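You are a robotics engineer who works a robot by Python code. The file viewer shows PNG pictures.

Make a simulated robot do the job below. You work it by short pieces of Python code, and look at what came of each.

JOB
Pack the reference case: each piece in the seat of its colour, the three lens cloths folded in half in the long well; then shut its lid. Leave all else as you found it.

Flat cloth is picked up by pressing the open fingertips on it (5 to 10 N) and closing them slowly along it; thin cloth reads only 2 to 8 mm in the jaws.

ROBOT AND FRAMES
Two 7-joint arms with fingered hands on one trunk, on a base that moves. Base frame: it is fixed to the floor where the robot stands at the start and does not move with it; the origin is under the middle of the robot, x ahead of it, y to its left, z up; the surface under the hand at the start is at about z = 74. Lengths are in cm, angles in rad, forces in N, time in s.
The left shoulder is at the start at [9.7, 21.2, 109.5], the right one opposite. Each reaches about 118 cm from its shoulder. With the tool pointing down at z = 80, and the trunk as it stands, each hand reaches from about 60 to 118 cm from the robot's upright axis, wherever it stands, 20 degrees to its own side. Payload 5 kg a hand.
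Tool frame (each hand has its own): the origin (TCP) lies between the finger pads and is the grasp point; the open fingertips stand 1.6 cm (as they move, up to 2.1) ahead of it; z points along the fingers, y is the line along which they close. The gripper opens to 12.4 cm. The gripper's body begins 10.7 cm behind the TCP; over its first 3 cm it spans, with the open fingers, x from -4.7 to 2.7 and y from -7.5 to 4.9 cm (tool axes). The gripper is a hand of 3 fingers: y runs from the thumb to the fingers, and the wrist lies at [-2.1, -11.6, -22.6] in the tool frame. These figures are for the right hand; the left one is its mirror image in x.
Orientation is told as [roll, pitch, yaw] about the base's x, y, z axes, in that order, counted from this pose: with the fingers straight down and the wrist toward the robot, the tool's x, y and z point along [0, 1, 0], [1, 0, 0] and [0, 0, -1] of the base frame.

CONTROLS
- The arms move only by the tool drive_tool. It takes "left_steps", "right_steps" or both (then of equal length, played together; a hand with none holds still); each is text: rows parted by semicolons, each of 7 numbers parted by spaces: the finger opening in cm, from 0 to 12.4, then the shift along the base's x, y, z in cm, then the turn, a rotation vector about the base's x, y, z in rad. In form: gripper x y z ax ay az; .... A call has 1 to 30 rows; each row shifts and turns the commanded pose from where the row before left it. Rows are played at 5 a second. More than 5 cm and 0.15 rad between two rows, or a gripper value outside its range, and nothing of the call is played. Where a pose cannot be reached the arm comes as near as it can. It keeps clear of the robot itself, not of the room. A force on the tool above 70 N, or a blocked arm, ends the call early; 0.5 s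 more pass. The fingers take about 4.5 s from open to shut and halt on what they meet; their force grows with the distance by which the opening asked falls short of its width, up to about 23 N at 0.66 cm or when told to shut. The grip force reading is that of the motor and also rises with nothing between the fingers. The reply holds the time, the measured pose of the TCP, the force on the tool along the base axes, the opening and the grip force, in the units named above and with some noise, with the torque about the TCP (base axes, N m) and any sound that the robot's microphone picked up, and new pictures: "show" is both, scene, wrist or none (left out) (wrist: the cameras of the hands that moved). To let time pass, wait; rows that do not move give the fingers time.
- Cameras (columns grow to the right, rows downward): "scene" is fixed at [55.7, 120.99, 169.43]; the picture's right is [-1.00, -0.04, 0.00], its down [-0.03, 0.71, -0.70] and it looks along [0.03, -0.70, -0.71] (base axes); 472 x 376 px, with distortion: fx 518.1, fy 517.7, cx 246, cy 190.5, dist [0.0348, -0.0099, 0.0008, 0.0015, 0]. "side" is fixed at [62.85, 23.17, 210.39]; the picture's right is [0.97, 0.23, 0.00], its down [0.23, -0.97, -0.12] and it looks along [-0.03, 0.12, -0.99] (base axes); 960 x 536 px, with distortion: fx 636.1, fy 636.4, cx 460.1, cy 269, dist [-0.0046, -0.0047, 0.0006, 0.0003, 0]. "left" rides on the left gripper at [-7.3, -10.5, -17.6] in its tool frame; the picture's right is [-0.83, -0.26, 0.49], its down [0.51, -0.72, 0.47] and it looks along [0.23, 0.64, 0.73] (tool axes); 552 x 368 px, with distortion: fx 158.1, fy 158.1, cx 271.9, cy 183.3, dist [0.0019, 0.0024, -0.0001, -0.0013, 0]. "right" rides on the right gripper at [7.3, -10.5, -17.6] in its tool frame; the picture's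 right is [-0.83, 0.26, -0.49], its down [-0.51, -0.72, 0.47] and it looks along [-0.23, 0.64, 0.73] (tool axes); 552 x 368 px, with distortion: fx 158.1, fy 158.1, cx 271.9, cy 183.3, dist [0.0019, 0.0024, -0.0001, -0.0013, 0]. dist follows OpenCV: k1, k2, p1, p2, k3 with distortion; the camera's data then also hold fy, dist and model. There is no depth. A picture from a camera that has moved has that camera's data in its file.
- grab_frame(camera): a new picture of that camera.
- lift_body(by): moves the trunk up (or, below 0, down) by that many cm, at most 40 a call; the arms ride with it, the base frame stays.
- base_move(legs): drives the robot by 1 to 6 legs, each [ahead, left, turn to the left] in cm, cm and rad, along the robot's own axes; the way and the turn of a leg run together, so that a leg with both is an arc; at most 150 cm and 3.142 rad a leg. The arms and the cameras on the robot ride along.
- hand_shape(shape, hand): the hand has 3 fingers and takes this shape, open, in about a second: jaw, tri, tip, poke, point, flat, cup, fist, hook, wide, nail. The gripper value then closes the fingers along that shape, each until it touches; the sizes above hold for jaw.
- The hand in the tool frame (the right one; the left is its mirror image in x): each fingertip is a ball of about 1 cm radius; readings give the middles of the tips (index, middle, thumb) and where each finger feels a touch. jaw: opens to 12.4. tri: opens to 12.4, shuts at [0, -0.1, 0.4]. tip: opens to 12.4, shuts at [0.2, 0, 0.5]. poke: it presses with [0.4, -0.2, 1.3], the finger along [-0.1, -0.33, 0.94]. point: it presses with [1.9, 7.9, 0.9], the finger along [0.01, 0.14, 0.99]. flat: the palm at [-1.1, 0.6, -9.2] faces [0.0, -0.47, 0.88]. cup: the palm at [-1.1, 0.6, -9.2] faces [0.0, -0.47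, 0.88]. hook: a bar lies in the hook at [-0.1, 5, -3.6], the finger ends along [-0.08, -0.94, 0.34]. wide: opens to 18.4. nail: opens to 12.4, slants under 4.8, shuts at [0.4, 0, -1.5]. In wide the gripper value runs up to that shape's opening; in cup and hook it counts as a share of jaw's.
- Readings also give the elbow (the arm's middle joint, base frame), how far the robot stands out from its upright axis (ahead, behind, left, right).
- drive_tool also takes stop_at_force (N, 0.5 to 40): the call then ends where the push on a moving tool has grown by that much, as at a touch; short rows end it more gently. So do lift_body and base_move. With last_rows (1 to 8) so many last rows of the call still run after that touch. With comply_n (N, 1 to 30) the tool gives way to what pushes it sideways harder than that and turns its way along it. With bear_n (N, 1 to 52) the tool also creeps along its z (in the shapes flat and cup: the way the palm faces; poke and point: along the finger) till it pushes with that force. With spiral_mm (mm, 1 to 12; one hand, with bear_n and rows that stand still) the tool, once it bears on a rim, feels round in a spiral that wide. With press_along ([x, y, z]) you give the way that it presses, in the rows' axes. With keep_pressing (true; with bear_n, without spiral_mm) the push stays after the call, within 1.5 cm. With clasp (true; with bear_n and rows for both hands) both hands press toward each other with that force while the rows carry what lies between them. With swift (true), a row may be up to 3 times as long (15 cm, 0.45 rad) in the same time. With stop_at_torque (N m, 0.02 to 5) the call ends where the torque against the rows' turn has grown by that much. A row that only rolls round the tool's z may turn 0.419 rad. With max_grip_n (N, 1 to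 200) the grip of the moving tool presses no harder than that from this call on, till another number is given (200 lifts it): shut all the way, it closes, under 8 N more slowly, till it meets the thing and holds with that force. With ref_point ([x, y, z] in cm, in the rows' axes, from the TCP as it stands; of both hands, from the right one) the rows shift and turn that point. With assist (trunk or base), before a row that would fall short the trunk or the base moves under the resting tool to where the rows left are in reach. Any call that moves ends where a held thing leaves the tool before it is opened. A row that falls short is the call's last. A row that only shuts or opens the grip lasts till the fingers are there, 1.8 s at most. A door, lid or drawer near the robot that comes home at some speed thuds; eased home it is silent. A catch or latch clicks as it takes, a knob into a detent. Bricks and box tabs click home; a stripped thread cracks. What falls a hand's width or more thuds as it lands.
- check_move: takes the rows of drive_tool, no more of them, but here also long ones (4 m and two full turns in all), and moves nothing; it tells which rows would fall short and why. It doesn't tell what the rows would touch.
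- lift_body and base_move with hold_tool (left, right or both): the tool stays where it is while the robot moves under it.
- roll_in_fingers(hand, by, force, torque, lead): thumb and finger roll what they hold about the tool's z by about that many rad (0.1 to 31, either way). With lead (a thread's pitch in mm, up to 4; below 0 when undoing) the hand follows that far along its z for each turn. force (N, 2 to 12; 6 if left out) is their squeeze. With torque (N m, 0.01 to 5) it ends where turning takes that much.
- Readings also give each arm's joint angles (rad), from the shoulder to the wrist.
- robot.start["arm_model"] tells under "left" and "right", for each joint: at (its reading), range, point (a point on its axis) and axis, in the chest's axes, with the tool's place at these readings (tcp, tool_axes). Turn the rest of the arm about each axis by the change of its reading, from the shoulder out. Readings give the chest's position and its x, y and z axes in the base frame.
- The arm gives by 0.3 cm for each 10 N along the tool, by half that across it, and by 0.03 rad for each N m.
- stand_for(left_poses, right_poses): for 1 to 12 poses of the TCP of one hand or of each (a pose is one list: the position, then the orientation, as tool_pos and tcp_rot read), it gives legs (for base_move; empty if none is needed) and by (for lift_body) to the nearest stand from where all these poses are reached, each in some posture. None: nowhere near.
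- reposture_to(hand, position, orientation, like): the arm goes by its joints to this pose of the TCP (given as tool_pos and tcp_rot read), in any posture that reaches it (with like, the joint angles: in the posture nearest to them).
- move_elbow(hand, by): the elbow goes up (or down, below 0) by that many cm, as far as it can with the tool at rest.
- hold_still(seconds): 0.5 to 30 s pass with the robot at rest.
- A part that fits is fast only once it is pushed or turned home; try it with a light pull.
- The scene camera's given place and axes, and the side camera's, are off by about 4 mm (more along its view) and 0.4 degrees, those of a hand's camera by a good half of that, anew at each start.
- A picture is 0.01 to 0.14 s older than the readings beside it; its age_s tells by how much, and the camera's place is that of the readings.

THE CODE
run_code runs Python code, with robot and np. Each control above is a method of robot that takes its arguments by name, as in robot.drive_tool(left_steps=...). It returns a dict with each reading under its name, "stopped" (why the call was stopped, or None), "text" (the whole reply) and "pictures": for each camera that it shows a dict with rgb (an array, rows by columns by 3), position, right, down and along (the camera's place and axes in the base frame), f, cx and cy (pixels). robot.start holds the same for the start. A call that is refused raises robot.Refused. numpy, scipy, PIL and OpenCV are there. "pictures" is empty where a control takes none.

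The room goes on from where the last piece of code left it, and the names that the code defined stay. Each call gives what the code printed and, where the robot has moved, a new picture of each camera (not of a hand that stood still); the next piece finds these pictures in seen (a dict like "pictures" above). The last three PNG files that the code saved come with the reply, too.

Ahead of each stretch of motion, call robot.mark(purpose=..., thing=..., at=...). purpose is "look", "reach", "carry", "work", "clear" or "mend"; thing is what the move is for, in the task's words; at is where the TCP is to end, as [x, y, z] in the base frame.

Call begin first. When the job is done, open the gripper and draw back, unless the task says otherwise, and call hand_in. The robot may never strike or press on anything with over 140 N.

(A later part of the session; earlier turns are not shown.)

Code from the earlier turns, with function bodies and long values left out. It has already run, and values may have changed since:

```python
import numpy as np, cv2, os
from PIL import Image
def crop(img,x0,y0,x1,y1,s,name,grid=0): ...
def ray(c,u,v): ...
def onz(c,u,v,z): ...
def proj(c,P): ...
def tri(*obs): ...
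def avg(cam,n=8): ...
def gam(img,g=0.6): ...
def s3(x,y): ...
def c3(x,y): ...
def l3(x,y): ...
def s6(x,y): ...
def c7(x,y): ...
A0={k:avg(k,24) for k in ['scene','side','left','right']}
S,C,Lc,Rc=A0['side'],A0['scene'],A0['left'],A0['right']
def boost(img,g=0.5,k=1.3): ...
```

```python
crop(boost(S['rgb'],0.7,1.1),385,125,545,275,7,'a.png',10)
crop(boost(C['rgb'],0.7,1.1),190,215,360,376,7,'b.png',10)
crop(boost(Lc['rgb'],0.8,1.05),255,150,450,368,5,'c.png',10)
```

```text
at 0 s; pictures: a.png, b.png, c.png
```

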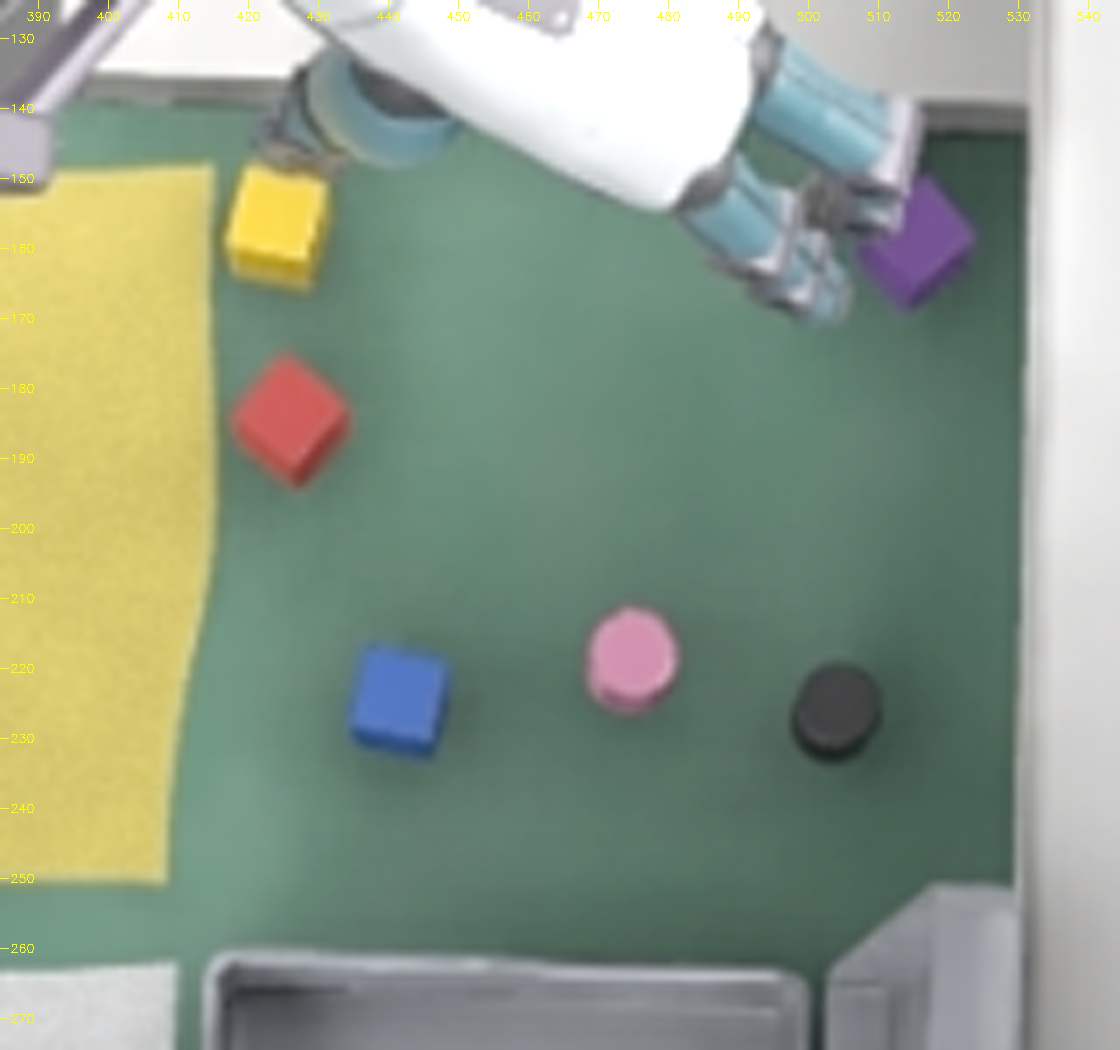

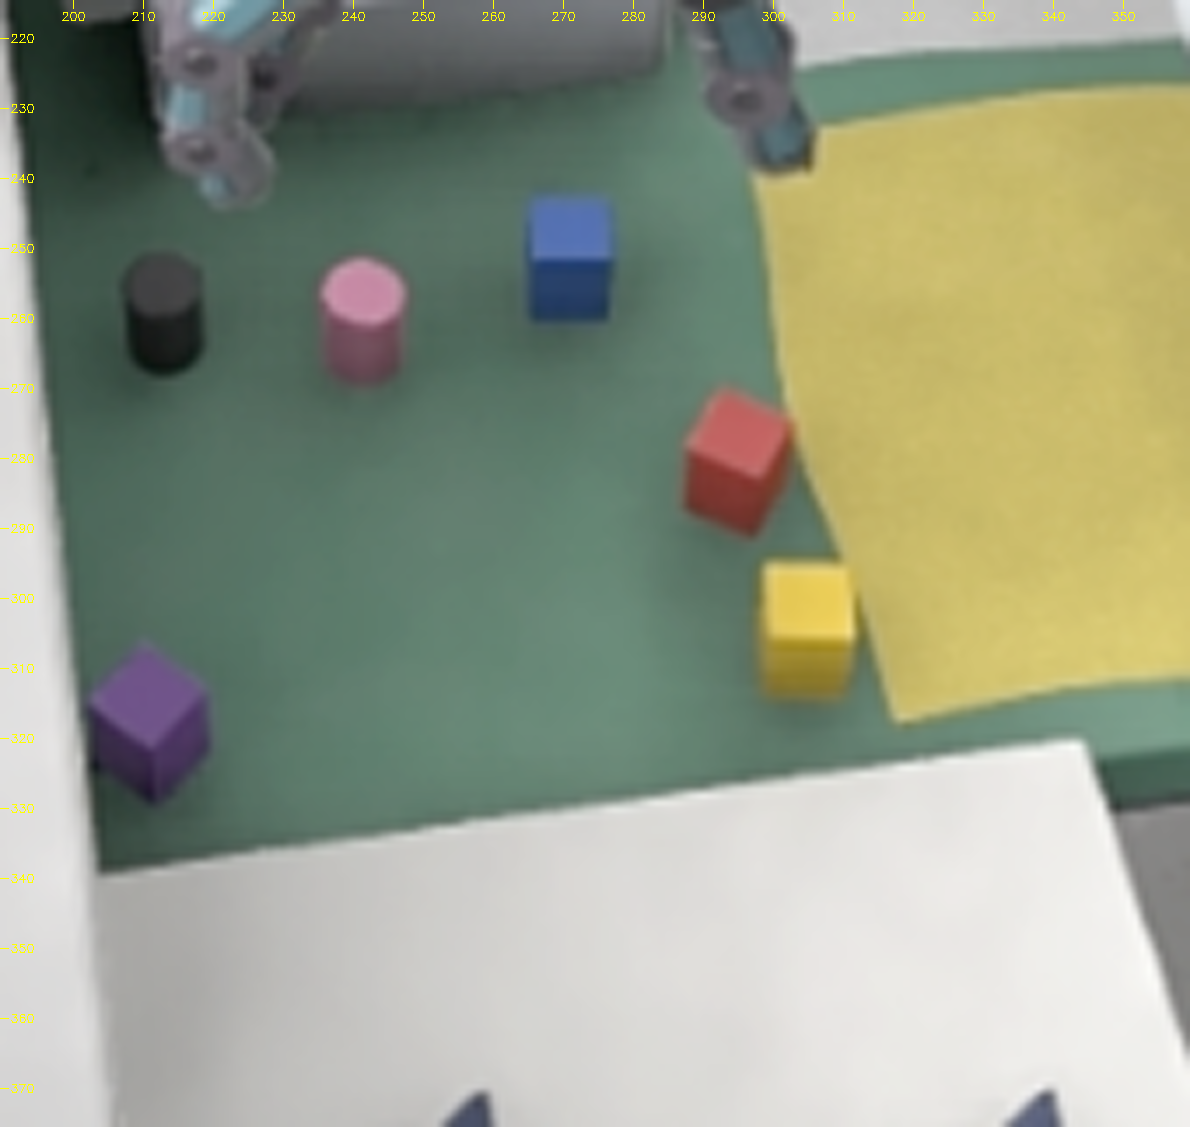

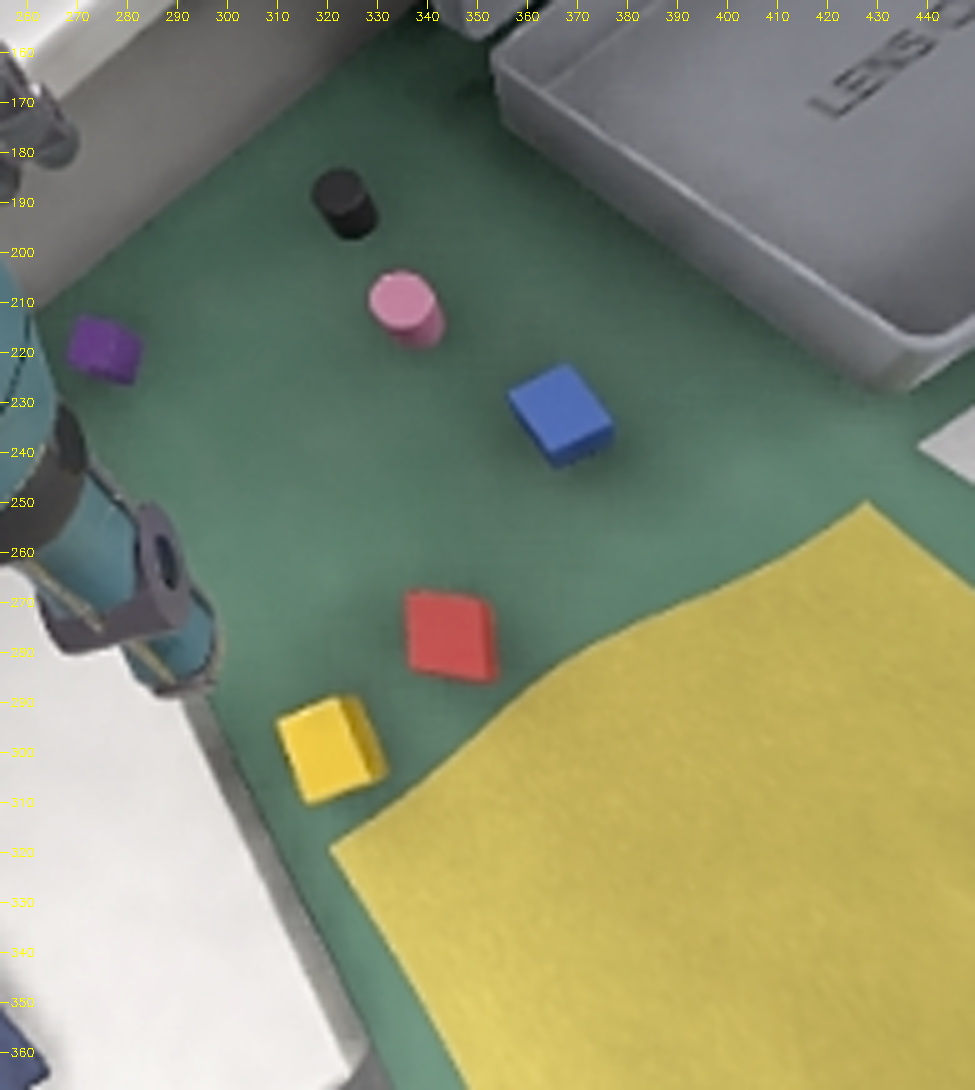

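```python
from scipy.optimize import least_squares
from scipy.spatial.transform import Rotation as Rot
def Z(x0,y0,s): return lambda x,y:(x0+(x+0.5)/s-0.5,y0+(y+0.5)/s-0.5)
s7=Z(385,125,7);cb7=Z(190,215,7);l5=Z(255,150,5);s3=Z(260,120,3);c3=Z(140,30,3);l3=Z(250,0,3);s6=Z(400,380,6);c7=Z(150,35,7);r2=Z(0,0,2);r4=Z(30,80,4);l6=Z(340,10,6);c8=Z(160,105,8)
def adj(c,d):
    R=Rot.from_rotvec(d[3:]).as_matrix();n=dict(c)
    n['position']=np.array(c['position'])+d[:3]
    M=np.array([c['right'],c['down'],c['along']],float);U,_,Vt=np.linalg.svd(M);M=U@Vt
    n['right'],n['down'],n['along']=M@R.T
    return n
# name: (height key, observations)
OB={
'ycA':('zc',[('side',s7(214,162)),('scene',cb7(894,724)),('left',l5(329,848))]),
'ycB':('zc',[('side',s3(128,66)),('scene',c3(880,824))]),
'ycC':('zc',[('side',s7(167,884)),('left',l5(867,500))]),
'wcA':('zc',[('side',s7(178,962)),('left',l5(917,446))]),
'wcC':('zc',[('side',s3(430,749)),('right',r2(294,598))]),
'pcA':('zc',[('side',s3(434,788)),('right',r2(327,595))]),
'pcD':('zc',[('side',s3(52,1099)),('scene',c3(596,220))]),
'tA':('zt',[('side',s3(106,48)),('scene',c3(907,842))]),
'tB':('zt',[('side',s3(32,1129)),('scene',c3(602,209))]),
'tC':('zt',[('side',s6(826,760)),('scene',c7(104,568))]),
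'pink':('zp',[('side',s7(634,653)),('scene',cb7(363,291)),('left',l5(402,300))]),
'black':('zp',[('side',s7(838,706)),('scene',cb7(162,285)),('left',l5(338,192))]),
'blue':('zp',[('side',s7(403,694)),('scene',cb7(571,227)),('left',l5(555,408))]),
'red':('zp',[('side',s7(290,415)),('scene',cb7(741,432)),('left',l5(449,634))]),
'yellow':('zp',[('side',s7(280,212)),('scene',cb7(808,600)),('left',l5(323,751))]),
'purple':('zp',[('side',s7(917,235)),('scene',cb7(149,700)),('left',l5(93,343))]),
'white':('zp',[('scene',c8(146,113))]),
'orange':('zp',[('scene',c8(169,241))]),
's_red':('zs',[('side',s6(470,286)),('scene',c7(434,669)),('right',r4(823,561)),('left',l6(1034,286))]),
's_black':('zs',[('side',s6(310,279)),('scene',c7(565,657)),('right',r2(461,487))]),
's_blue':('zs',[('side',s6(457,633)),('scene',c7(403,502))]),
's_orange':('zs',[('side',s6(298,631)),('scene',c7(529,491))]),
's_white':('zs',[('scene',c7(418,582)),('right',r4(915,584))]),
's_green':('zs',[('scene',c7(698,646)),('right',r2(446,544))]),
's_yellow':('zs',[('scene',c7(547,570)),('right',r2(509,497))]),
's_pink':('zs',[('scene',c7(676,559))]),
's_purple':('zs',[('scene',c7(656,479))]),
'cFR':('zr',[('side',s6(556,768)),('scene',c7(318,443))]),
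'cNR':('zr',[('side',s6(30,745)),('scene',c7(720,403)),('right',r2(581,600))]),
'cNL':('zr',[('side',s7(217,963)),('left',l5(914,345))]),
'cFL':('zr',[('side',s7(800,978)),('left',l5(497,62)),('right',r4(102,262))]),
'dF':('zd',[('side',s6(570,172)),('scene',c7(368,735)),('left',l6(778,368)),('right',r4(773,490))]),
'dN':('zd',[('side',s6(60,153)),('scene',c7(788,695))]),
'hL1':('zh',[('side',s3(724,525)),('scene',c8(385,750)),('left',l6(207,790)),('right',r4(289,311))]),
'hL2':('zh',[('side',s3(722,599)),('scene',c8(366,628)),('left',l6(323,697)),('right',r4(424,351))]),
'hR1':('zh',[('scene',c8(294,130)),('left',l6(990,166)),('right',r4(903,513))]),
}
names=list(OB);cams=['side','scene','left','right'];hk=['zt','dzp','zs','zr','zd','zh']
h0={'zt':74,'zc':74.2,'zp':77,'zs':78.8,'zr':79.5,'zd':79,'zh':79.7}
x0=np.concatenate([np.zeros(24),[74,3,78.8,79.5,79,79.7]]+[onz(A0[OB[n][1][0][0]],*OB[n][1][0][1],h0[OB[n][0]])[:2] for n in names])
def unpack(x):
    cs={k:adj(A0[k],x[6*i:6*i+6]) for i,k in enumerate(cams)}
    H=dict(zip(hk,x[24:30]));H['zc']=H['zt']+0.2;H['zp']=H['zt']+H['dzp']
    return cs,H,{n:np.r_[x[30+2*i:32+2*i],H[OB[n][0]]] for i,n in enumerate(names)}
def res(x):
    cs,H,Pt=unpack(x);r=[]
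    for n in names:
        for k,p in OB[n][1]: r+=list((proj(cs[k],Pt[n])[0]-p)/0.4)
    for i,k in enumerate(cams):
        s=1 if i<2 else 0.7
        r+=list(x[6*i:6*i+3]/(0.35*s))+list(x[6*i+3:6*i+6]/(0.006*s))
    r.append((H['zt']-74)/0.5)
    return np.array(r)
sol=least_squares(res,x0,loss='soft_l1');cs,H,Pt=unpack(sol.x)
np.set_printoptions(precision=2,suppress=True,linewidth=160)
print({k:round(v,2) for k,v in H.items()});print((sol.x[:24].reshape(4,6)*[1,1,1,57.3,57.3,57.3]))
d=(Pt['cNL']-Pt['cNR'])+(Pt['cFL']-Pt['cFR']);TH=np.arctan2(-d[0],d[1]);print('theta',TH)
RT=Rot.from_rotvec([0,0,TH]).as_matrix()
toT=lambda p:np.array(p)@RT
toB=lambda p:np.array(p)@RT.T
for n in names: print(n,toT(Pt[n]),[ (k,np.round(proj(cs[k],Pt[n])[0]-p,1).tolist()) for k,p in OB[n][1]])
def T3(*o): 
    p,e=tri(*[(cs[k],*q) for k,q in o]);return toT(p),e
print('lid top right in',T3(('side',s6(672,915)),('scene',c7(225,63))),'out',T3(('side',s6(745,915)),('scene',c7(168,75))))
print('lid top left in',T3(('side',s7(932,887)),('left',l3(236,258))))
print('sill',T3(('side',s3(817,503)),('scene',c7(243,908))),T3(('side',s3(908,505)),('scene',c7(52,927))))
print('tab',T3(('side',s3(783,742)),('right',r4(708,69))),T3(('side',s6(718,203)),('right',r4(915,183))))
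print('tab base',T3(('side',s3(781,745)),('right',r4(694,116))),T3(('side',s6(716,200)),('right',r4(898,219))))
print('nb table corner',T3(('scene',cb7(1084,739)),('left',l5(352,1075))))
```

```text
{'zt': np.float64(74.01), 'dzp': np.float64(3.42), 'zs': np.float64(79.52), 'zr': np.float64(80.01), 'zd': np.float64(79.58), 'zh': np.float64(80.41), 'zc': np.float64(74.21), 'zp': np.float64(77.43)}
[[-0.15  0.04 -0.19 -0.05 -0.07  0.03]
 [ 0.13  0.16  0.49 -0.2  -0.05  0.06]
 [ 0.19 -0.22 -0.25  0.56  0.11  0.37]
 [-0.18  0.08  0.13  0.13  0.05 -0.09]]
theta 0.1925917566803626
ycA [54.61 53.62 74.21] [('side', [0.1, 0.2]), ('scene', [0.0, 0.1]), ('left', [-0.0, 0.1])]
ycB [29.6  54.07 74.21] [('side', [-0.1, 0.2]), ('scene', [-0.1, 0.2])]
ycC [54.22 30.65 74.21] [('side', [0.1, 0.0]), ('left', [0.0, 0.1])]
wcA [54.66 28.17 74.21] [('side', [0.0, 0.3]), ('left', [-0.1, 0.2])]
wcC [54.27  5.17 74.21] [('side', [0.1, 0.8]), ('right', [-0.3, -0.1])]
pcA [54.66  2.72 74.21] [('side', [0.0, -0.3]), ('right', [0.2, 0.1])]
pcD [ 29.31 -19.45  74.21] [('side', [-0.1, -0.1]), ('scene', [-0.1, -0.1])]
tA [28.04 55.5  74.01] [('side', [0.8, -0.1]), ('scene', [0.5, -0.3])]
tB [ 28.02 -21.55  74.01] [('side', [-0.0, -0.1]), ('scene', [-0.1, -0.2])]
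tC [ 83.26 -21.51  74.01] [('side', [-0.1, -0.0]), ('scene', [-0.1, -0.1])]
pink [68.28 37.78 77.43] [('side', [-0.1, 0.0]), ('scene', [-0.2, 0.3]), ('left', [0.2, 0.0])]
black [74.55 36.44 77.43] [('side', [0.1, -0.2]), ('scene', [-0.0, -0.2]), ('left', [0.1, 0.1])]
blue [61.31 36.3  77.43] [('side', [-0.1, -0.2]), ('scene', [-0.4, 0.5]), ('left', [0.5, -0.1])]
red [57.52 44.81 77.43] [('side', [-0.1, -0.1]), ('scene', [-0.0, -0.2]), ('left', [-0.0, -0.1])]
yellow [56.87 51.08 77.43] [('side', [-0.4, 0.2]), ('scene', [0.1, 0.2]), ('left', [-0.2, -0.2])]
purple [76.54 51.28 77.43] [('side', [0.1, -0.6]), ('scene', [-0.1, -0.6]), ('left', [0.2, 0.2])]
white [ 79.24 -14.81  77.43] [('scene', [0.0, 0.0])]
orange [78.89 -7.3  77.43] [('scene', [0.0, 0.0])]
s_red [70.2  -5.38 79.52] [('side', [-0.5, 0.1]), ('scene', [0.2, -0.0]), ('right', [0.6, -0.3]), ('left', [-0.1, 0.3])]
s_black [64.92 -5.36 79.52] [('side', [-0.1, 0.1]), ('scene', [0.3, -0.1]), ('right', [-0.1, -0.4])]
s_blue [ 70.28 -16.62  79.52] [('side', [0.2, 0.0]), ('scene', [0.3, 0.1])]
s_orange [ 65.   -16.73  79.52] [('side', [0.1, -0.1]), ('scene', [0.1, -0.2])]
s_white [ 70.32 -11.13  79.52] [('scene', [-0.1, -0.0]), ('right', [-0.1, 0.1])]
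s_green [59.55 -5.3  79.52] [('scene', [0.4, -0.2]), ('right', [-0.0, -0.2])]
s_yellow [ 65.   -11.01  79.52] [('scene', [0.0, 0.2]), ('right', [0.1, 0.0])]
s_pink [ 59.66 -11.02  79.52] [('scene', [-0.0, 0.0])]
s_purple [ 59.65 -16.65  79.52] [('scene', [0.0, 0.0])]
cFR [ 73.61 -20.69  80.01] [('side', [-0.1, 0.0]), ('scene', [-0.2, 0.1])]
cNR [ 56.37 -20.67  80.01] [('side', [0.3, 0.4]), ('scene', [-0.4, 0.7]), ('right', [-0.4, 0.7])]
cNL [56.48 27.63 80.01] [('side', [1.0, -0.5]), ('left', [0.3, -0.0])]
cFL [73.5  27.53 80.01] [('side', [0.1, 0.9]), ('left', [-0.4, -1.0]), ('right', [-0.4, 0.2])]
dF [73.47 -1.42 79.58] [('side', [-0.3, -0.3]), ('scene', [-0.8, 0.5]), ('left', [0.3, 0.1]), ('right', [0.5, -0.4])]
dN [56.45 -1.51 79.58] [('side', [0.3, 0.1]), ('scene', [0.8, -0.0])]
hL1 [73.99 21.49 80.41] [('side', [-0.5, -0.4]), ('scene', [0.1, -0.3]), ('left', [-0.1, -0.0]), ('right', [0.2, -0.2])]
hL2 [74.08 16.38 80.41] [('side', [-0.1, 0.0]), ('scene', [-0.0, 0.3]), ('left', [-0.3, -0.2]), ('right', [0.1, 0.5])]
hR1 [74.12 -9.21 80.41] [('scene', [-0.0, -0.3]), ('left', [-0.1, -0.1]), ('right', [-0.1, 0.2])]
lid top right in (array([ 75.92, -20.11,  98.32]), [0.03, 0.03]) out (array([ 78.08, -20.14,  97.97]), [0.04, 0.04])
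lid top left in (array([75.67, 27.74, 98.16]), [0.09, 0.09])
sill (array([78.83, 22.02, 92.53]), [0.21, 0.21]) (array([84.64, 22.09, 92.58]), [0.02, 0.02])
tab (array([ 76.57,   7.5 , 100.41]), [0.04, 0.04]) (array([ 76.52,  -0.17, 100.42]), [0.06, 0.06])
tab base (array([76.6 ,  7.45, 98.49]), [0.14, 0.14]) (array([76.65, -0.3 , 98.52]), [0.04, 0.04])
nb table corner (array([49.73, 55.89, 75.92]), [0.04, 0.04])
at 0 s; pictures: none, as the robot has not moved
```

```python
AM=robot.start['arm_model']
R0=np.array([[0,1,0],[1,0,0],[0,0,-1.]]).T
def rpy2R(r): return Rot.from_euler('xyz',r).as_matrix()@R0
def R2rpy(R): return Rot.from_matrix(R@R0.T).as_euler('xyz')
def rod(a,t):
    K=np.array([[0,-a[2],a[1]],[a[2],0,-a[0]],[-a[1],a[0],0]]);return np.eye(3)+np.sin(t)*K+(1-np.cos(t))*K@K
AMn={h:dict(at=np.array(m['at']),rng=np.array(m['range']),pt=np.array(m['point']),ax=np.array(m['axis'])/np.linalg.norm(m['axis'],axis=1)[:,None],tcp=np.array(m['tcp']),R=Rot.from_matrix(np.array(m['tool_axes']).T).as_matrix()) for h,m in AM.items()}
def fk(h,q,chest):
    m=AMn[h];R=chest[1].copy();t=chest[0].copy();pts=[];axs=[]
    for i in range(7):
        pts.append(R@m['pt'][i]+t);axs.append(R@m['ax'][i])
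        Ri=rod(m['ax'][i],q[i]-m['at'][i]);t=t+R@(m['pt'][i]-Ri@m['pt'][i]);R=R@Ri
    return R@m['tcp']+t,R@m['R'],np.array(pts),np.array(axs)
def chest_of(r): return (np.array(r['chest position'],float),np.array(r['chest axes'],float).T)
st=robot.start
for h in ['left','right']:
    p,R,pts,axs=fk(h,st[h+'_joint angles'],chest_of(st));print(h,p,R2rpy(R),st[h+'_tcp_rot']);print(toT(pts))
def toolpts(h,r,P): return np.array(r[h+'_tool_pos'])+np.atleast_2d(P)@rpy2R(r[h+'_tcp_rot']).T
def overlay(c,P,box,s,name,g=0.7):
    x0,y0,x1,y1=box
    im=cv2.resize(np.ascontiguousarray(boost(c['rgb'],g,1.05)[y0:y1,x0:x1]),None,fx=s,fy=s,interpolation=cv2.INTER_CUBIC)
    for u,v in proj(c,P): cv2.circle(im,(int((u-x0+.5)*s),int((v-y0+.5)*s)),2,(255,0,0),-1)
    Image.fromarray(im).save(name)
G=np.array([[0,y,z] for y in range(-20,11,5) for z in range(-30,1,5)])
overlay(cs['scene'],np.r_[toolpts('left',st,G),toolpts('right',st,G)],(170,0,420,270),4,'a.png')
G2=np.array([[x,y,z] for (y,z) in [(4.9,-10.7),(-11.6,-22.6),(7.1,0.4)] for x in range(-10,11,2)]+[[7.3,-10.5,-17.6]])
overlay(cs['side'],toolpts('right',st,G2),(290,370,530,536),5,'b.png')
overlay(cs['side'],toolpts('left',st,G2*[-1,1,1]),(190,0,530,200),3,'c.png')
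```

```text
left [55.38 57.98 95.42] [-0.01 -0.   -0.01] [-0.007, -0.005, -0.004]
[[ 11.99  10.7  109.53]
 [ 13.59  18.93 109.53]
 [ 14.99  31.82 103.39]
 [ 21.38  62.39  90.76]
 [ 33.22  60.76  99.12]
 [ 54.45  50.85 117.9 ]
 [ 57.71  50.16 113.53]]
right [65.17  6.55 96.68] [ 0.   -0.01  0.  ] [0.002, -0.007, 0.005]
[[  7.09 -14.41 109.53]
 [  5.48 -22.63 109.53]
 [ 16.73 -31.46 110.8 ]
 [ 45.11 -49.25 114.34]
 [ 50.12 -35.69 116.27]
 [ 53.29  -5.97 119.15]
 [ 56.57  -6.59 114.78]]
at 0 s; pictures: a.png, b.png, c.png
```

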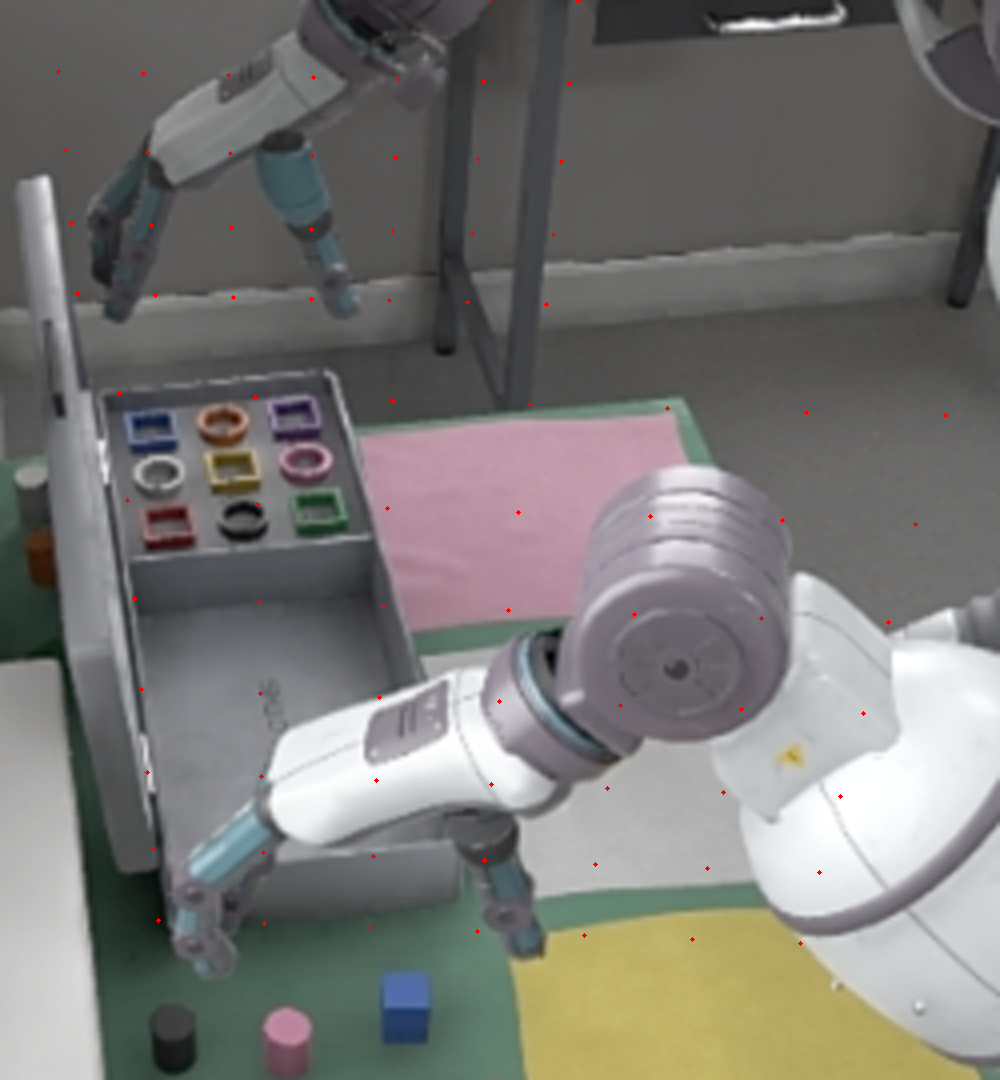

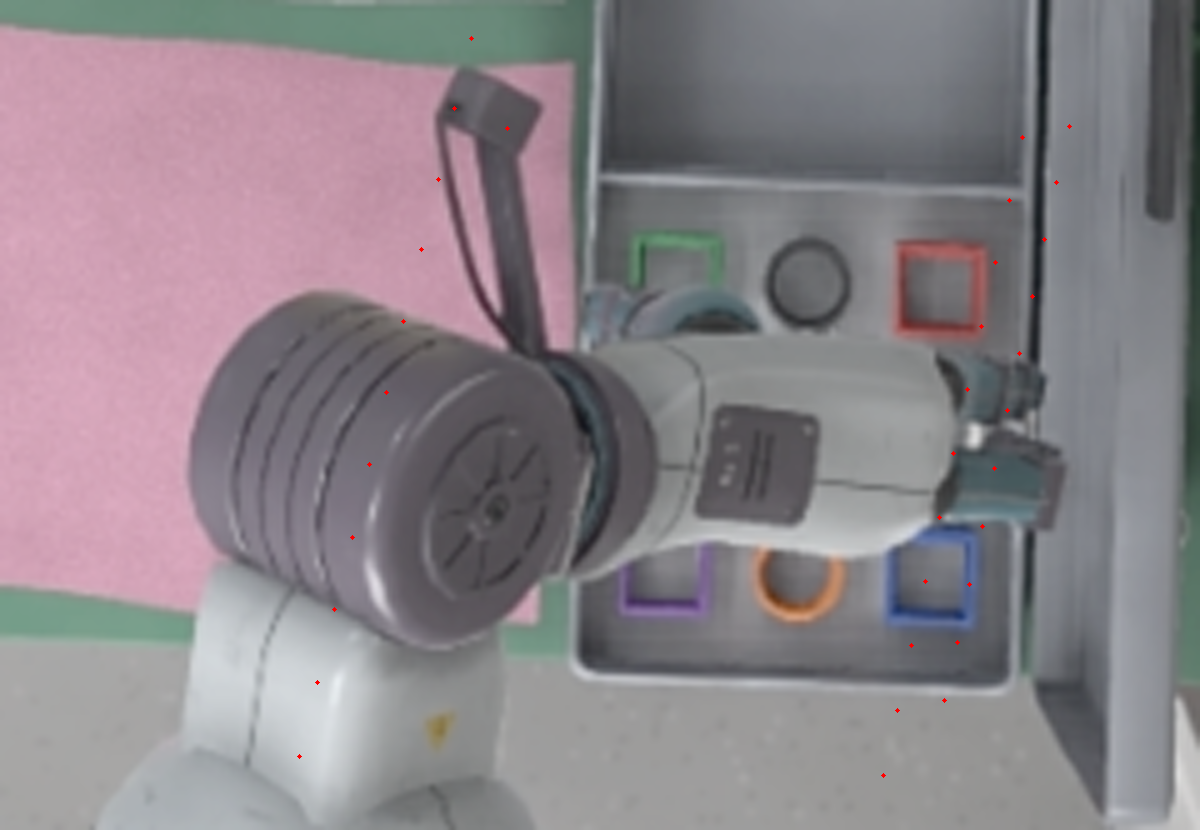

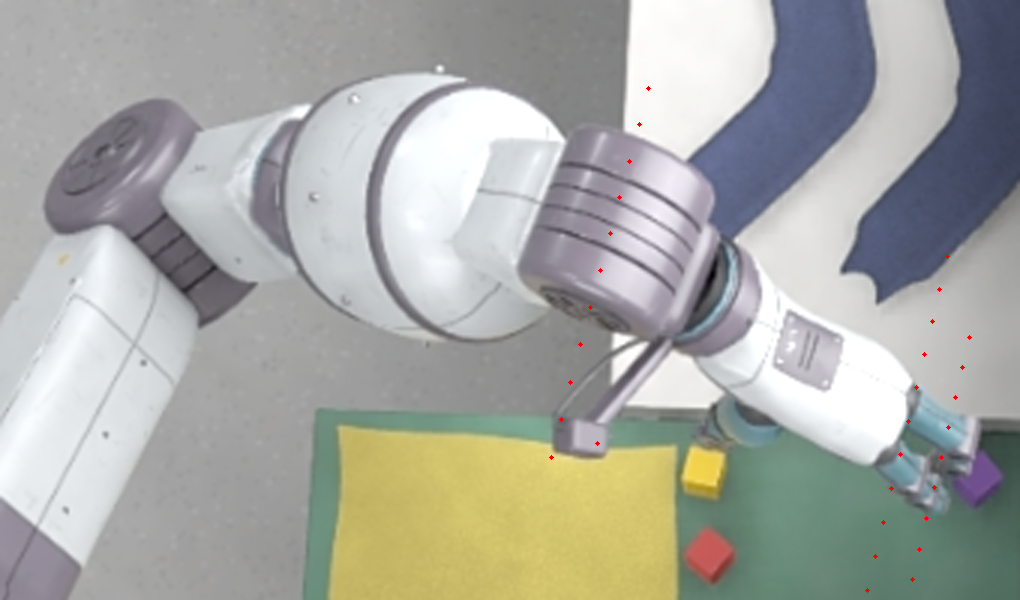

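```python
D=np.pi/180
def Rz(a): return Rot.from_rotvec([0,0,a*D]).as_matrix()
def Ry(a): return Rot.from_rotvec([0,a*D,0]).as_matrix()
def Rx(a): return Rot.from_rotvec([a*D,0,0]).as_matrix()
def ORI(yaw,lean=0,dl=0,roll=0):
    "table-frame orientation: yaw the hand, lean its top toward the robot, then turn all by dl"
    return Rz(dl)@Ry(-lean)@Rx(roll)@Rz(yaw)@R0
def ik(h,p,R,q0,chest,it=40,null=None):
    q=np.array(q0,float);rng=AMn[h]['rng']
    for i in range(it):
        pp,RR,pts,axs=fk(h,q,chest)
        e=np.r_[(p-pp)/100,0.3*Rot.from_matrix(R@RR.T).as_rotvec()]
        if np.linalg.norm(e)<2e-5 and null is None: break
        J=np.r_[np.cross(axs,(pp-pts)/100).T,0.3*axs.T]
        act=np.ones(7,bool)
        for k in range(3):
            Ja=J*act;Jp=Ja.T@np.linalg.inv(Ja@Ja.T+1e-5*np.eye(6));dq=Jp@e
            if null is not None: dq+=(np.eye(7)-Jp@Ja)@(null(q)*act)
            bad=((q+dq<rng[:,0]+0.02)&(dq<0))|((q+dq>rng[:,1]-0.02)&(dq>0))
            if not (bad&act).any(): break
            act&=~bad
        m=np.abs(dq).max()
        if m>0.3: dq*=0.3/m
        q=np.clip(q+dq,rng[:,0]+0.02,rng[:,1]-0.02)
    pp,RR,pts,axs=fk(h,q,chest)
    return q,np.linalg.norm(p-pp)+30*Rot.from_matrix(R@RR.T).magnitude(),pts
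def family(h,pT,RTt,chest,n=60,seed=0):
    rs=np.random.RandomState(seed);rng=AMn[h]['rng'];out=[]
    for i in range(n):
        q,e,pts=ik(h,toB(pT),RT@RTt,rs.uniform(rng[:,0],rng[:,1])*0.5+0.5*AMn[h]['at'],chest,60)
        if e<0.1: out.append((q,toT(pts[3]),min((q-rng[:,0]).min(),(rng[:,1]-q).min())))
    return out
ch=chest_of(st)
KEY=[('left','red',(57.5,44.8,76.3),ORI(-90,20,40)),('left','yellow',(56.9,51.1,76.3),ORI(-90,20,-5)),('left','black',(74.5,36.4,76.3),ORI(-90,20)),('left','purple',(76.5,51.3,76.3),ORI(-90,28,45)),
('left','s_red',(70.2,-5.3,81),ORI(-90,20)),('left','s_purple',(59.6,-16.7,81),ORI(-90,28)),
('left','lid open',(77,19,96),ORI(0,10)),('left','lid 38',(62,19,91),ORI(0,60)),
('right','white',(79.2,-14.8,76.3),ORI(90,14)),('right','green',(79,6,76.3),ORI(90,14)),('right','s_green',(59.6,-5.3,81),ORI(90,14))]
for h,n,p,R in KEY:
    F=family(h,np.array(p),R,ch,40)
    F=[f for f in F if f[0][5]<0.0 or True]
    F.sort(key=lambda f:f[1][2]);print(h,n,len(F))
    for f in F[::max(1,len(F)//5)]: print('   ',f[0],f[1],round(f[2],2))
print(robot.stand_for(left_poses=[list(toB(p))+list(R2rpy(RT@R)) for h,n,p,R in KEY if h=='left'],right_poses=[list(toB(p))+list(R2rpy(RT@R)) for h,n,p,R in KEY if h=='right']))
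```

```text
left red 22
    [ 0.46  0.46  0.83  2.25  1.03 -1.74 -0.95] [13.98 43.03 68.05] 0.26
    [ 0.31  0.59  0.81  2.25  1.12 -1.57 -0.85] [ 9.86 48.78 72.16] 0.26
    [ 0.04  0.79  0.81  2.25  1.22 -1.29 -0.73] [ 5.24 56.96 81.5 ] 0.26
    [-0.07  0.86  0.84  2.25  1.25 -1.18 -0.69] [ 4.28 59.42 85.53] 0.26
    [-0.29  0.97  0.91  2.25  1.3  -1.   -0.63] [ 3.6  62.73 92.68] 0.26
    [ 1.25  2.01 -1.21  2.25  1.31 -0.22 -0.27] [ 13.05  64.54 124.43] 0.26
left yellow 23
    [ 0.37  0.76  0.83  1.89  1.59 -1.87 -1.61] [14.36 54.19 77.  ] 0.13
    [ 0.21  0.86  0.83  1.89  1.69 -1.71 -1.62] [11.41 57.97 81.73] 0.3
    [ 0.09  0.92  0.84  1.89  1.76 -1.61 -1.64] [ 9.94 60.17 85.29] 0.4
    [ 0.04  0.95  0.85  1.89  1.79 -1.56 -1.65] [ 9.45 60.99 86.83] 0.44
    [-0.17  1.05  0.91  1.89  1.9  -1.41 -1.69] [ 8.22 63.62 92.93] 0.6
    [-0.37  1.11  0.99  1.89  1.99 -1.29 -1.74] [ 7.95 65.13 97.89] 0.62
left black 29
    [ 0.91  0.58  0.42  1.78  1.21 -1.88 -1.42] [32.77 43.19 72.85] 0.13
    [ 0.75  0.96  0.17  1.78  1.53 -1.46 -1.33] [27.95 56.39 83.21] 0.55
    [ 0.72  1.08  0.1   1.78  1.63 -1.33 -1.34] [27.29 59.33 87.58] 0.67
    [ 0.71  1.21 -0.01  1.78  1.74 -1.19 -1.35] [27.05 61.97 93.15] 0.73
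    [ 0.77  1.37 -0.21  1.78  1.88 -1.03 -1.4 ] [27.42 63.8  99.64] 0.73
    [-0.21  1.68  0.52  1.78  2.22 -0.76 -1.58] [ 29.85  64.   112.03] 0.64
left purple 35
    [ 0.93  0.39  0.71  1.86  0.62 -1.69 -1.24] [32.8  35.88 68.97] 0.31
    [ 0.59  0.81  0.49  1.86  0.96 -1.3  -0.86] [22.4  53.68 77.64] 0.65
    [ 0.4   1.04  0.42  1.86  1.09 -1.06 -0.71] [19.77 60.55 86.47] 0.65
    [ 0.12  1.28  0.47  1.86  1.2  -0.81 -0.56] [19.39 64.94 97.21] 0.65
    [-0.27  1.41  0.72  1.86  1.25 -0.65 -0.48] [ 20.29  66.13 104.09] 0.65
left s_red 24
    [ 1.14  0.31 -0.28  2.08  0.86 -1.73 -0.76] [41.47 27.24 71.38] 0.28
    [ 1.28  0.59 -0.55  2.08  1.04 -1.46 -0.57] [45.28 38.45 79.26] 0.43
    [ 1.37  0.69 -0.69  2.08  1.1  -1.34 -0.5 ] [46.68 41.88 83.45] 0.43
    [ 1.45  0.76 -0.8   2.08  1.13 -1.26 -0.46] [47.58 43.85 86.61] 0.43
    [ 1.55  0.82 -0.94  2.08  1.17 -1.17 -0.42] [48.53 45.68 90.4 ] 0.43
    [-0.47  2.37  0.82  2.08  1.33 -0.37 -0.05] [ 52.31  43.3  124.01] 0.19
left s_purple 12
    [ 1.17  0.31 -0.66  2.28  0.61 -1.62 -0.47] [42.1  25.97 71.59] 0.23
    [ 1.27  0.41 -0.77  2.28  0.66 -1.54 -0.36] [45.29 29.78 75.18] 0.23
    [ 1.41  0.52 -0.92  2.28  0.71 -1.43 -0.22] [48.92 33.69 80.62] 0.23
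    [ 1.51  0.58 -1.03  2.28  0.74 -1.35 -0.13] [50.99 35.65 84.56] 0.23
    [ 2.03  0.69 -1.59  2.28  0.78 -1.03  0.23] [ 56.8   38.78 103.13] 0.23
    [-1.05  2.45  1.49  2.28  0.77 -0.99  0.27] [ 57.11  38.63 105.11] 0.1
left lid open 21
    [ 1.3   0.77 -0.21  2.19  0.6  -1.83  0.67] [43.87 46.54 84.56] 0.17
    [ 1.42  1.01 -0.46  2.19  0.75 -1.67  0.88] [42.36 53.63 93.09] 0.32
    [ 1.52  1.09 -0.6   2.19  0.8  -1.59  0.95] [41.72 55.72 96.99] 0.32
    [ 0.    2.05  0.61  2.19  1.   -1.01  1.42] [ 37.49  56.58 127.23] 0.32
    [ 0.14  2.17  0.41  2.19  1.01 -0.88  1.52] [ 36.82  53.75 132.98] 0.32
    [ 0.24  2.39  0.19  2.19  0.98 -0.68  1.71] [ 36.01  47.45 140.94] 0.18
left lid 38 0
right white 27
    [ 1.36  0.15 -0.38  1.53  1.01 -1.72 -1.18] [ 38.29 -34.86  76.73] 0.29
    [ 1.5   0.37 -0.71  1.53  1.28 -1.47 -1.06] [ 38.69 -44.41  82.61] 0.54
    [ 1.7   0.52 -1.06  1.53  1.52 -1.22 -1.02] [ 39.61 -50.62  90.72] 0.79
    [ 1.78  0.55 -1.17  1.53  1.59 -1.14 -1.01] [ 39.97 -51.87  93.49] 0.86
    [ 1.94  0.59 -1.42  1.53  1.75 -0.99 -1.03] [ 40.82 -53.51  99.55] 0.98
    [ 2.21  0.58 -1.82  1.53  2.05 -0.76 -1.13] [ 42.33 -53.36 109.3 ] 0.74
right green 27
    [ 1.4  -0.08 -0.58  1.47  0.85 -1.6  -0.99] [ 41.24 -23.84  77.56] 0.32
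    [ 1.57  0.11 -0.89  1.47  1.13 -1.36 -0.84] [ 44.33 -32.91  83.32] 0.52
    [ 1.73  0.21 -1.14  1.47  1.32 -1.17 -0.77] [ 46.49 -37.72  89.72] 0.62
    [ 1.88  0.26 -1.36  1.47  1.47 -1.01 -0.73] [ 48.   -40.08  95.75] 0.66
    [ 2.01  0.28 -1.54  1.47  1.61 -0.87 -0.73] [ 49.03 -40.92 101.09] 0.68
    [ 2.2   0.26 -1.81  1.47  1.84 -0.68 -0.77] [ 50.09 -40.28 109.02] 0.66
right s_green 25
    [ 1.21  0.22 -0.53  2.12  1.04 -1.79 -0.73] [ 31.93 -36.54  72.  ] 0.22
    [ 1.35  0.41 -0.73  2.12  1.17 -1.57 -0.61] [ 33.61 -45.12  77.83] 0.4
    [ 1.73  0.64 -1.18  2.12  1.36 -1.16 -0.48] [ 36.53 -55.07  92.63] 0.4
    [ 1.95  0.69 -1.43  2.12  1.43 -0.97 -0.44] [ 37.69 -57.01 100.44] 0.4
    [ 2.28  0.67 -1.81  2.12  1.54 -0.69 -0.41] [ 39.08 -56.79 112.08] 0.4
{'stopped': None, 'text': 'legs: [[0.0, 7.5, 0.0]]\nby: 10.0', 'legs': [[0.0, 7.5, 0.0]], 'by': 10.0, 'pictures': {}}
at 0 s; pictures: scene, side
```

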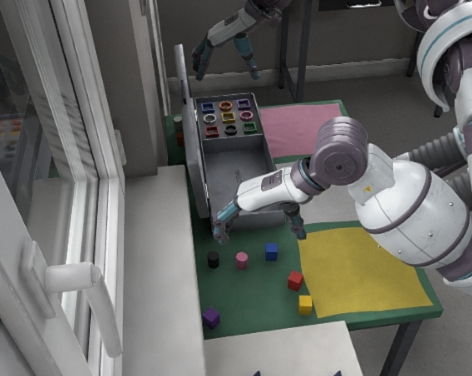

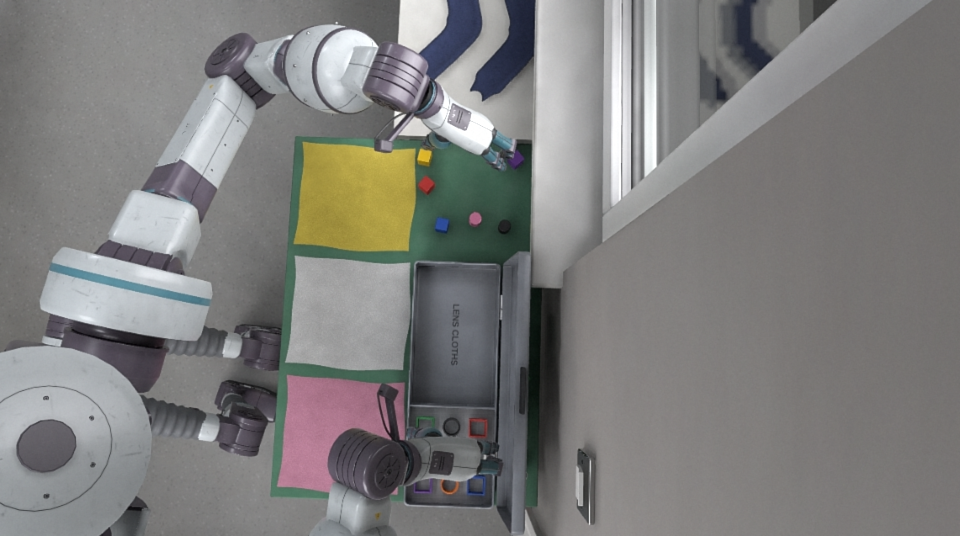

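```python
def cur_base(r): return np.array(r['robot x, y, heading'])
def as_if(stand,pT,RTt,cur):
    "pose (table frame) -> pose in the base frame that has the same relation to the present robot as it would to a robot at stand (u,v,heading in table frame)"
    Rs=Rz(stand[2]);p=Rs.T@(np.array(pT)-[stand[0],stand[1],0]);R=Rs.T@RTt
    Rc=Rz(cur[2]/D);return Rc@p+[cur[0],cur[1],0],Rc@R
def PL(stand,L): 
    out=[]
    for p,R in L:
        a,b=as_if(stand,p,R,cur_base(st));out.append([float(x) for x in list(a)+list(R2rpy(b))])
    return out
Lp=[(p,R) for h,n,p,R in KEY if h=='left'];Rp=[(p,R) for h,n,p,R in KEY if h=='right']+[((79,-5,103),ORI(90,14))]
Lc_=[((42,vc+9,75.5),ORI(-15)) for vc in (42.2,16.7,-8.5)]+[((70,22,77),ORI(-15,20)),((56,22,95),ORI(-15,0))]
Rc_=[((42,vc-9,75.5),ORI(15)) for vc in (42.2,16.7,-8.5)]+[((70,4,77),ORI(15,20)),((56,4,95),ORI(15,0))]
import time
for stand in [(0,0,-11),(-8,10,0),(-13,12,0),(-13,12,-5),(-17,13,0),(-22,15,0),(-28,15,0)]:
    t=time.time()
    a=robot.stand_for(left_poses=PL(stand,Lp),right_poses=PL(stand,Rp));b=robot.stand_for(left_poses=PL(stand,Lc_),right_poses=PL(stand,Rc_))
    print(stand,'pieces',a['legs'],a['by'],'cloths',b['legs'],b['by'],round(time.time()-t))
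```

```text
(0, 0, -11) pieces [[0.0, 7.5, 0.0]] 10.0 cloths [] 20.0 0
(-8, 10, 0) pieces [[0.0, 0.0, 0.262]] 0.0 cloths [] 10.0 1
(-13, 12, 0) pieces [[7.5, 0.0, 0.0]] 0.0 cloths [] 10.0 1
(-13, 12, -5) pieces [[7.5, 0.0, 0.0], [0.0, 0.0, 0.262]] 10.0 cloths [] 10.0 1
(-17, 13, 0) pieces [[7.5, 0.0, 0.0], [0.0, 0.0, 0.262]] 0.0 cloths [] 10.0 1
(-22, 15, 0) pieces [[22.5, 15.0, 0.0]] 10.0 cloths [[0.0, -7.5, 0.0]] 0.0 1
(-28, 15, 0) pieces [[52.5, -37.5, 0.0], [0.0, 0.0, 0.262]] 20.0 cloths [] 0.0 1
at 0 s; pictures: scene, side
```

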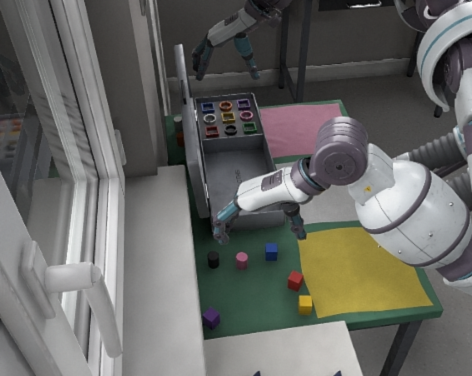

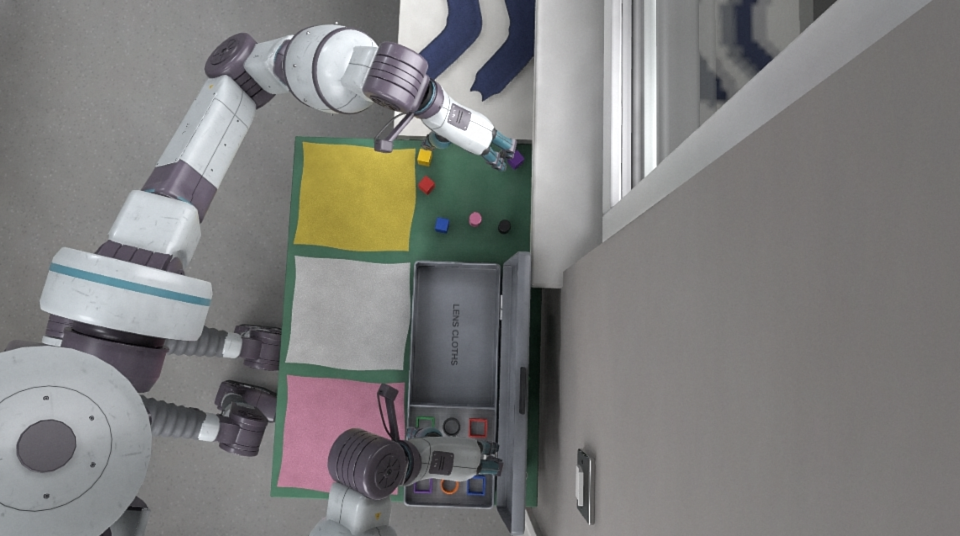

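```python
def sf(stand,L,R):
    kw={}
    if L: kw['left_poses']=PL(stand,L)
    if R: kw['right_poses']=PL(stand,R)
    a=robot.stand_for(**kw);return a['legs'],a['by']
for stand in [(0,0,-11.3),(0,10,0),(-5,8,0),(-8,10,0)]:
    print(stand,'cloth',sf(stand,Lc_,Rc_))
    for h,n,p,R in KEY+[('right','over',(79,-5,103),ORI(90,14)),('left','lid38b',(62,19,91),ORI(0,45)),('left','tab shut',(55,4,82),ORI(0,45))]:
        L,Rr=([(p,R)],[]) if h=='left' else ([],[(p,R)])
        print('   ',n,sf(stand,L,Rr),sf(stand,L+Lc_,Rr+Rc_))
```

```text
(0, 0, -11.3) cloth ([], 20.0)
    red ([], 0.0) ([], 20.0)
    yellow ([], 0.0) ([], 20.0)
    black ([], 0.0) ([], 20.0)
    purple ([], 0.0) ([], 20.0)
    s_red ([], 0.0) ([], 20.0)
    s_purple ([], 0.0) ([], 20.0)
    lid open ([], 0.0) ([], 20.0)
    lid 38 ([], 10.0) ([], 20.0)
    white ([], 0.0) ([[0.0, 0.0, 0.262]], 20.0)
    green ([], 0.0) ([[0.0, 0.0, 0.262]], 20.0)
    s_green ([], 0.0) ([], 20.0)
    over ([], 0.0) ([], 20.0)
    lid38b ([], 20.0) ([], 20.0)
    tab shut ([], 10.0) ([], 20.0)
(0, 10, 0) cloth ([], 20.0)
    red ([], 0.0) ([], 20.0)
    yellow ([], 0.0) ([], 20.0)
    black ([], 0.0) ([], 20.0)
    purple ([], 0.0) ([], 20.0)
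    s_red ([], 0.0) ([], 20.0)
    s_purple ([], 0.0) ([], 20.0)
    lid open ([], 0.0) ([], 20.0)
    lid 38 ([], 10.0) ([], 20.0)
    white ([], 0.0) ([[0.0, 0.0, 0.262]], 20.0)
    green ([], 0.0) ([], 20.0)
    s_green ([], 0.0) ([], 20.0)
    over ([], 0.0) ([], 20.0)
    lid38b ([], 10.0) ([], 20.0)
    tab shut ([], 0.0) ([], 20.0)
(-5, 8, 0) cloth ([[-7.5, 0.0, 0.0]], 0.0)
    red ([], 0.0) ([[-7.5, 0.0, 0.0]], 0.0)
    yellow ([], 0.0) ([[-7.5, 0.0, 0.0]], 0.0)
    black ([], 0.0) ([[-7.5, 0.0, 0.0]], 0.0)
    purple ([], 0.0) ([[-7.5, 0.0, 0.0]], 0.0)
    s_red ([], 10.0) ([], 20.0)
    s_purple ([], 0.0) ([[-7.5, 0.0, 0.0]], 0.0)
    lid open ([], 0.0) ([[-7.5, 0.0, 0.0]], 0.0)
    lid 38 ([], 0.0) ([[-7.5, 0.0, 0.0]], 0.0)
    white ([], 0.0) ([[7.5, 0.0, 0.0]], 20.0)
    green ([], 0.0) ([[0.0, 7.5, 0.0]], 10.0)
    s_green ([], 0.0) ([[-7.5, 0.0, 0.0]], 0.0)
    over ([], 0.0) ([[0.0, 7.5, 0.0]], 10.0)
    lid38b ([], 0.0) ([[-7.5, 0.0, 0.0]], 0.0)
    tab shut ([], 0.0) ([[-7.5, 0.0, 0.0]], 0.0)
(-8, 10, 0) cloth ([], 10.0)
    red ([], 0.0) ([], 10.0)
    yellow ([], 0.0) ([], 10.0)
    black ([], 0.0) ([], 10.0)
    purple ([], 0.0) ([], 10.0)
    s_red ([], 0.0) ([], 10.0)
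    s_purple ([], 0.0) ([], 10.0)
    lid open ([], 0.0) ([], 20.0)
    lid 38 ([], 0.0) ([], 10.0)
    white ([], -10.0) ([], 10.0)
    green ([], 0.0) ([], 10.0)
    s_green ([], 0.0) ([], 10.0)
    over ([[7.5, 0.0, 0.0]], 0.0) ([], 10.0)
    lid38b ([], 0.0) ([], 10.0)
    tab shut ([], 0.0) ([], 10.0)
at 0 s; pictures: scene, side
```

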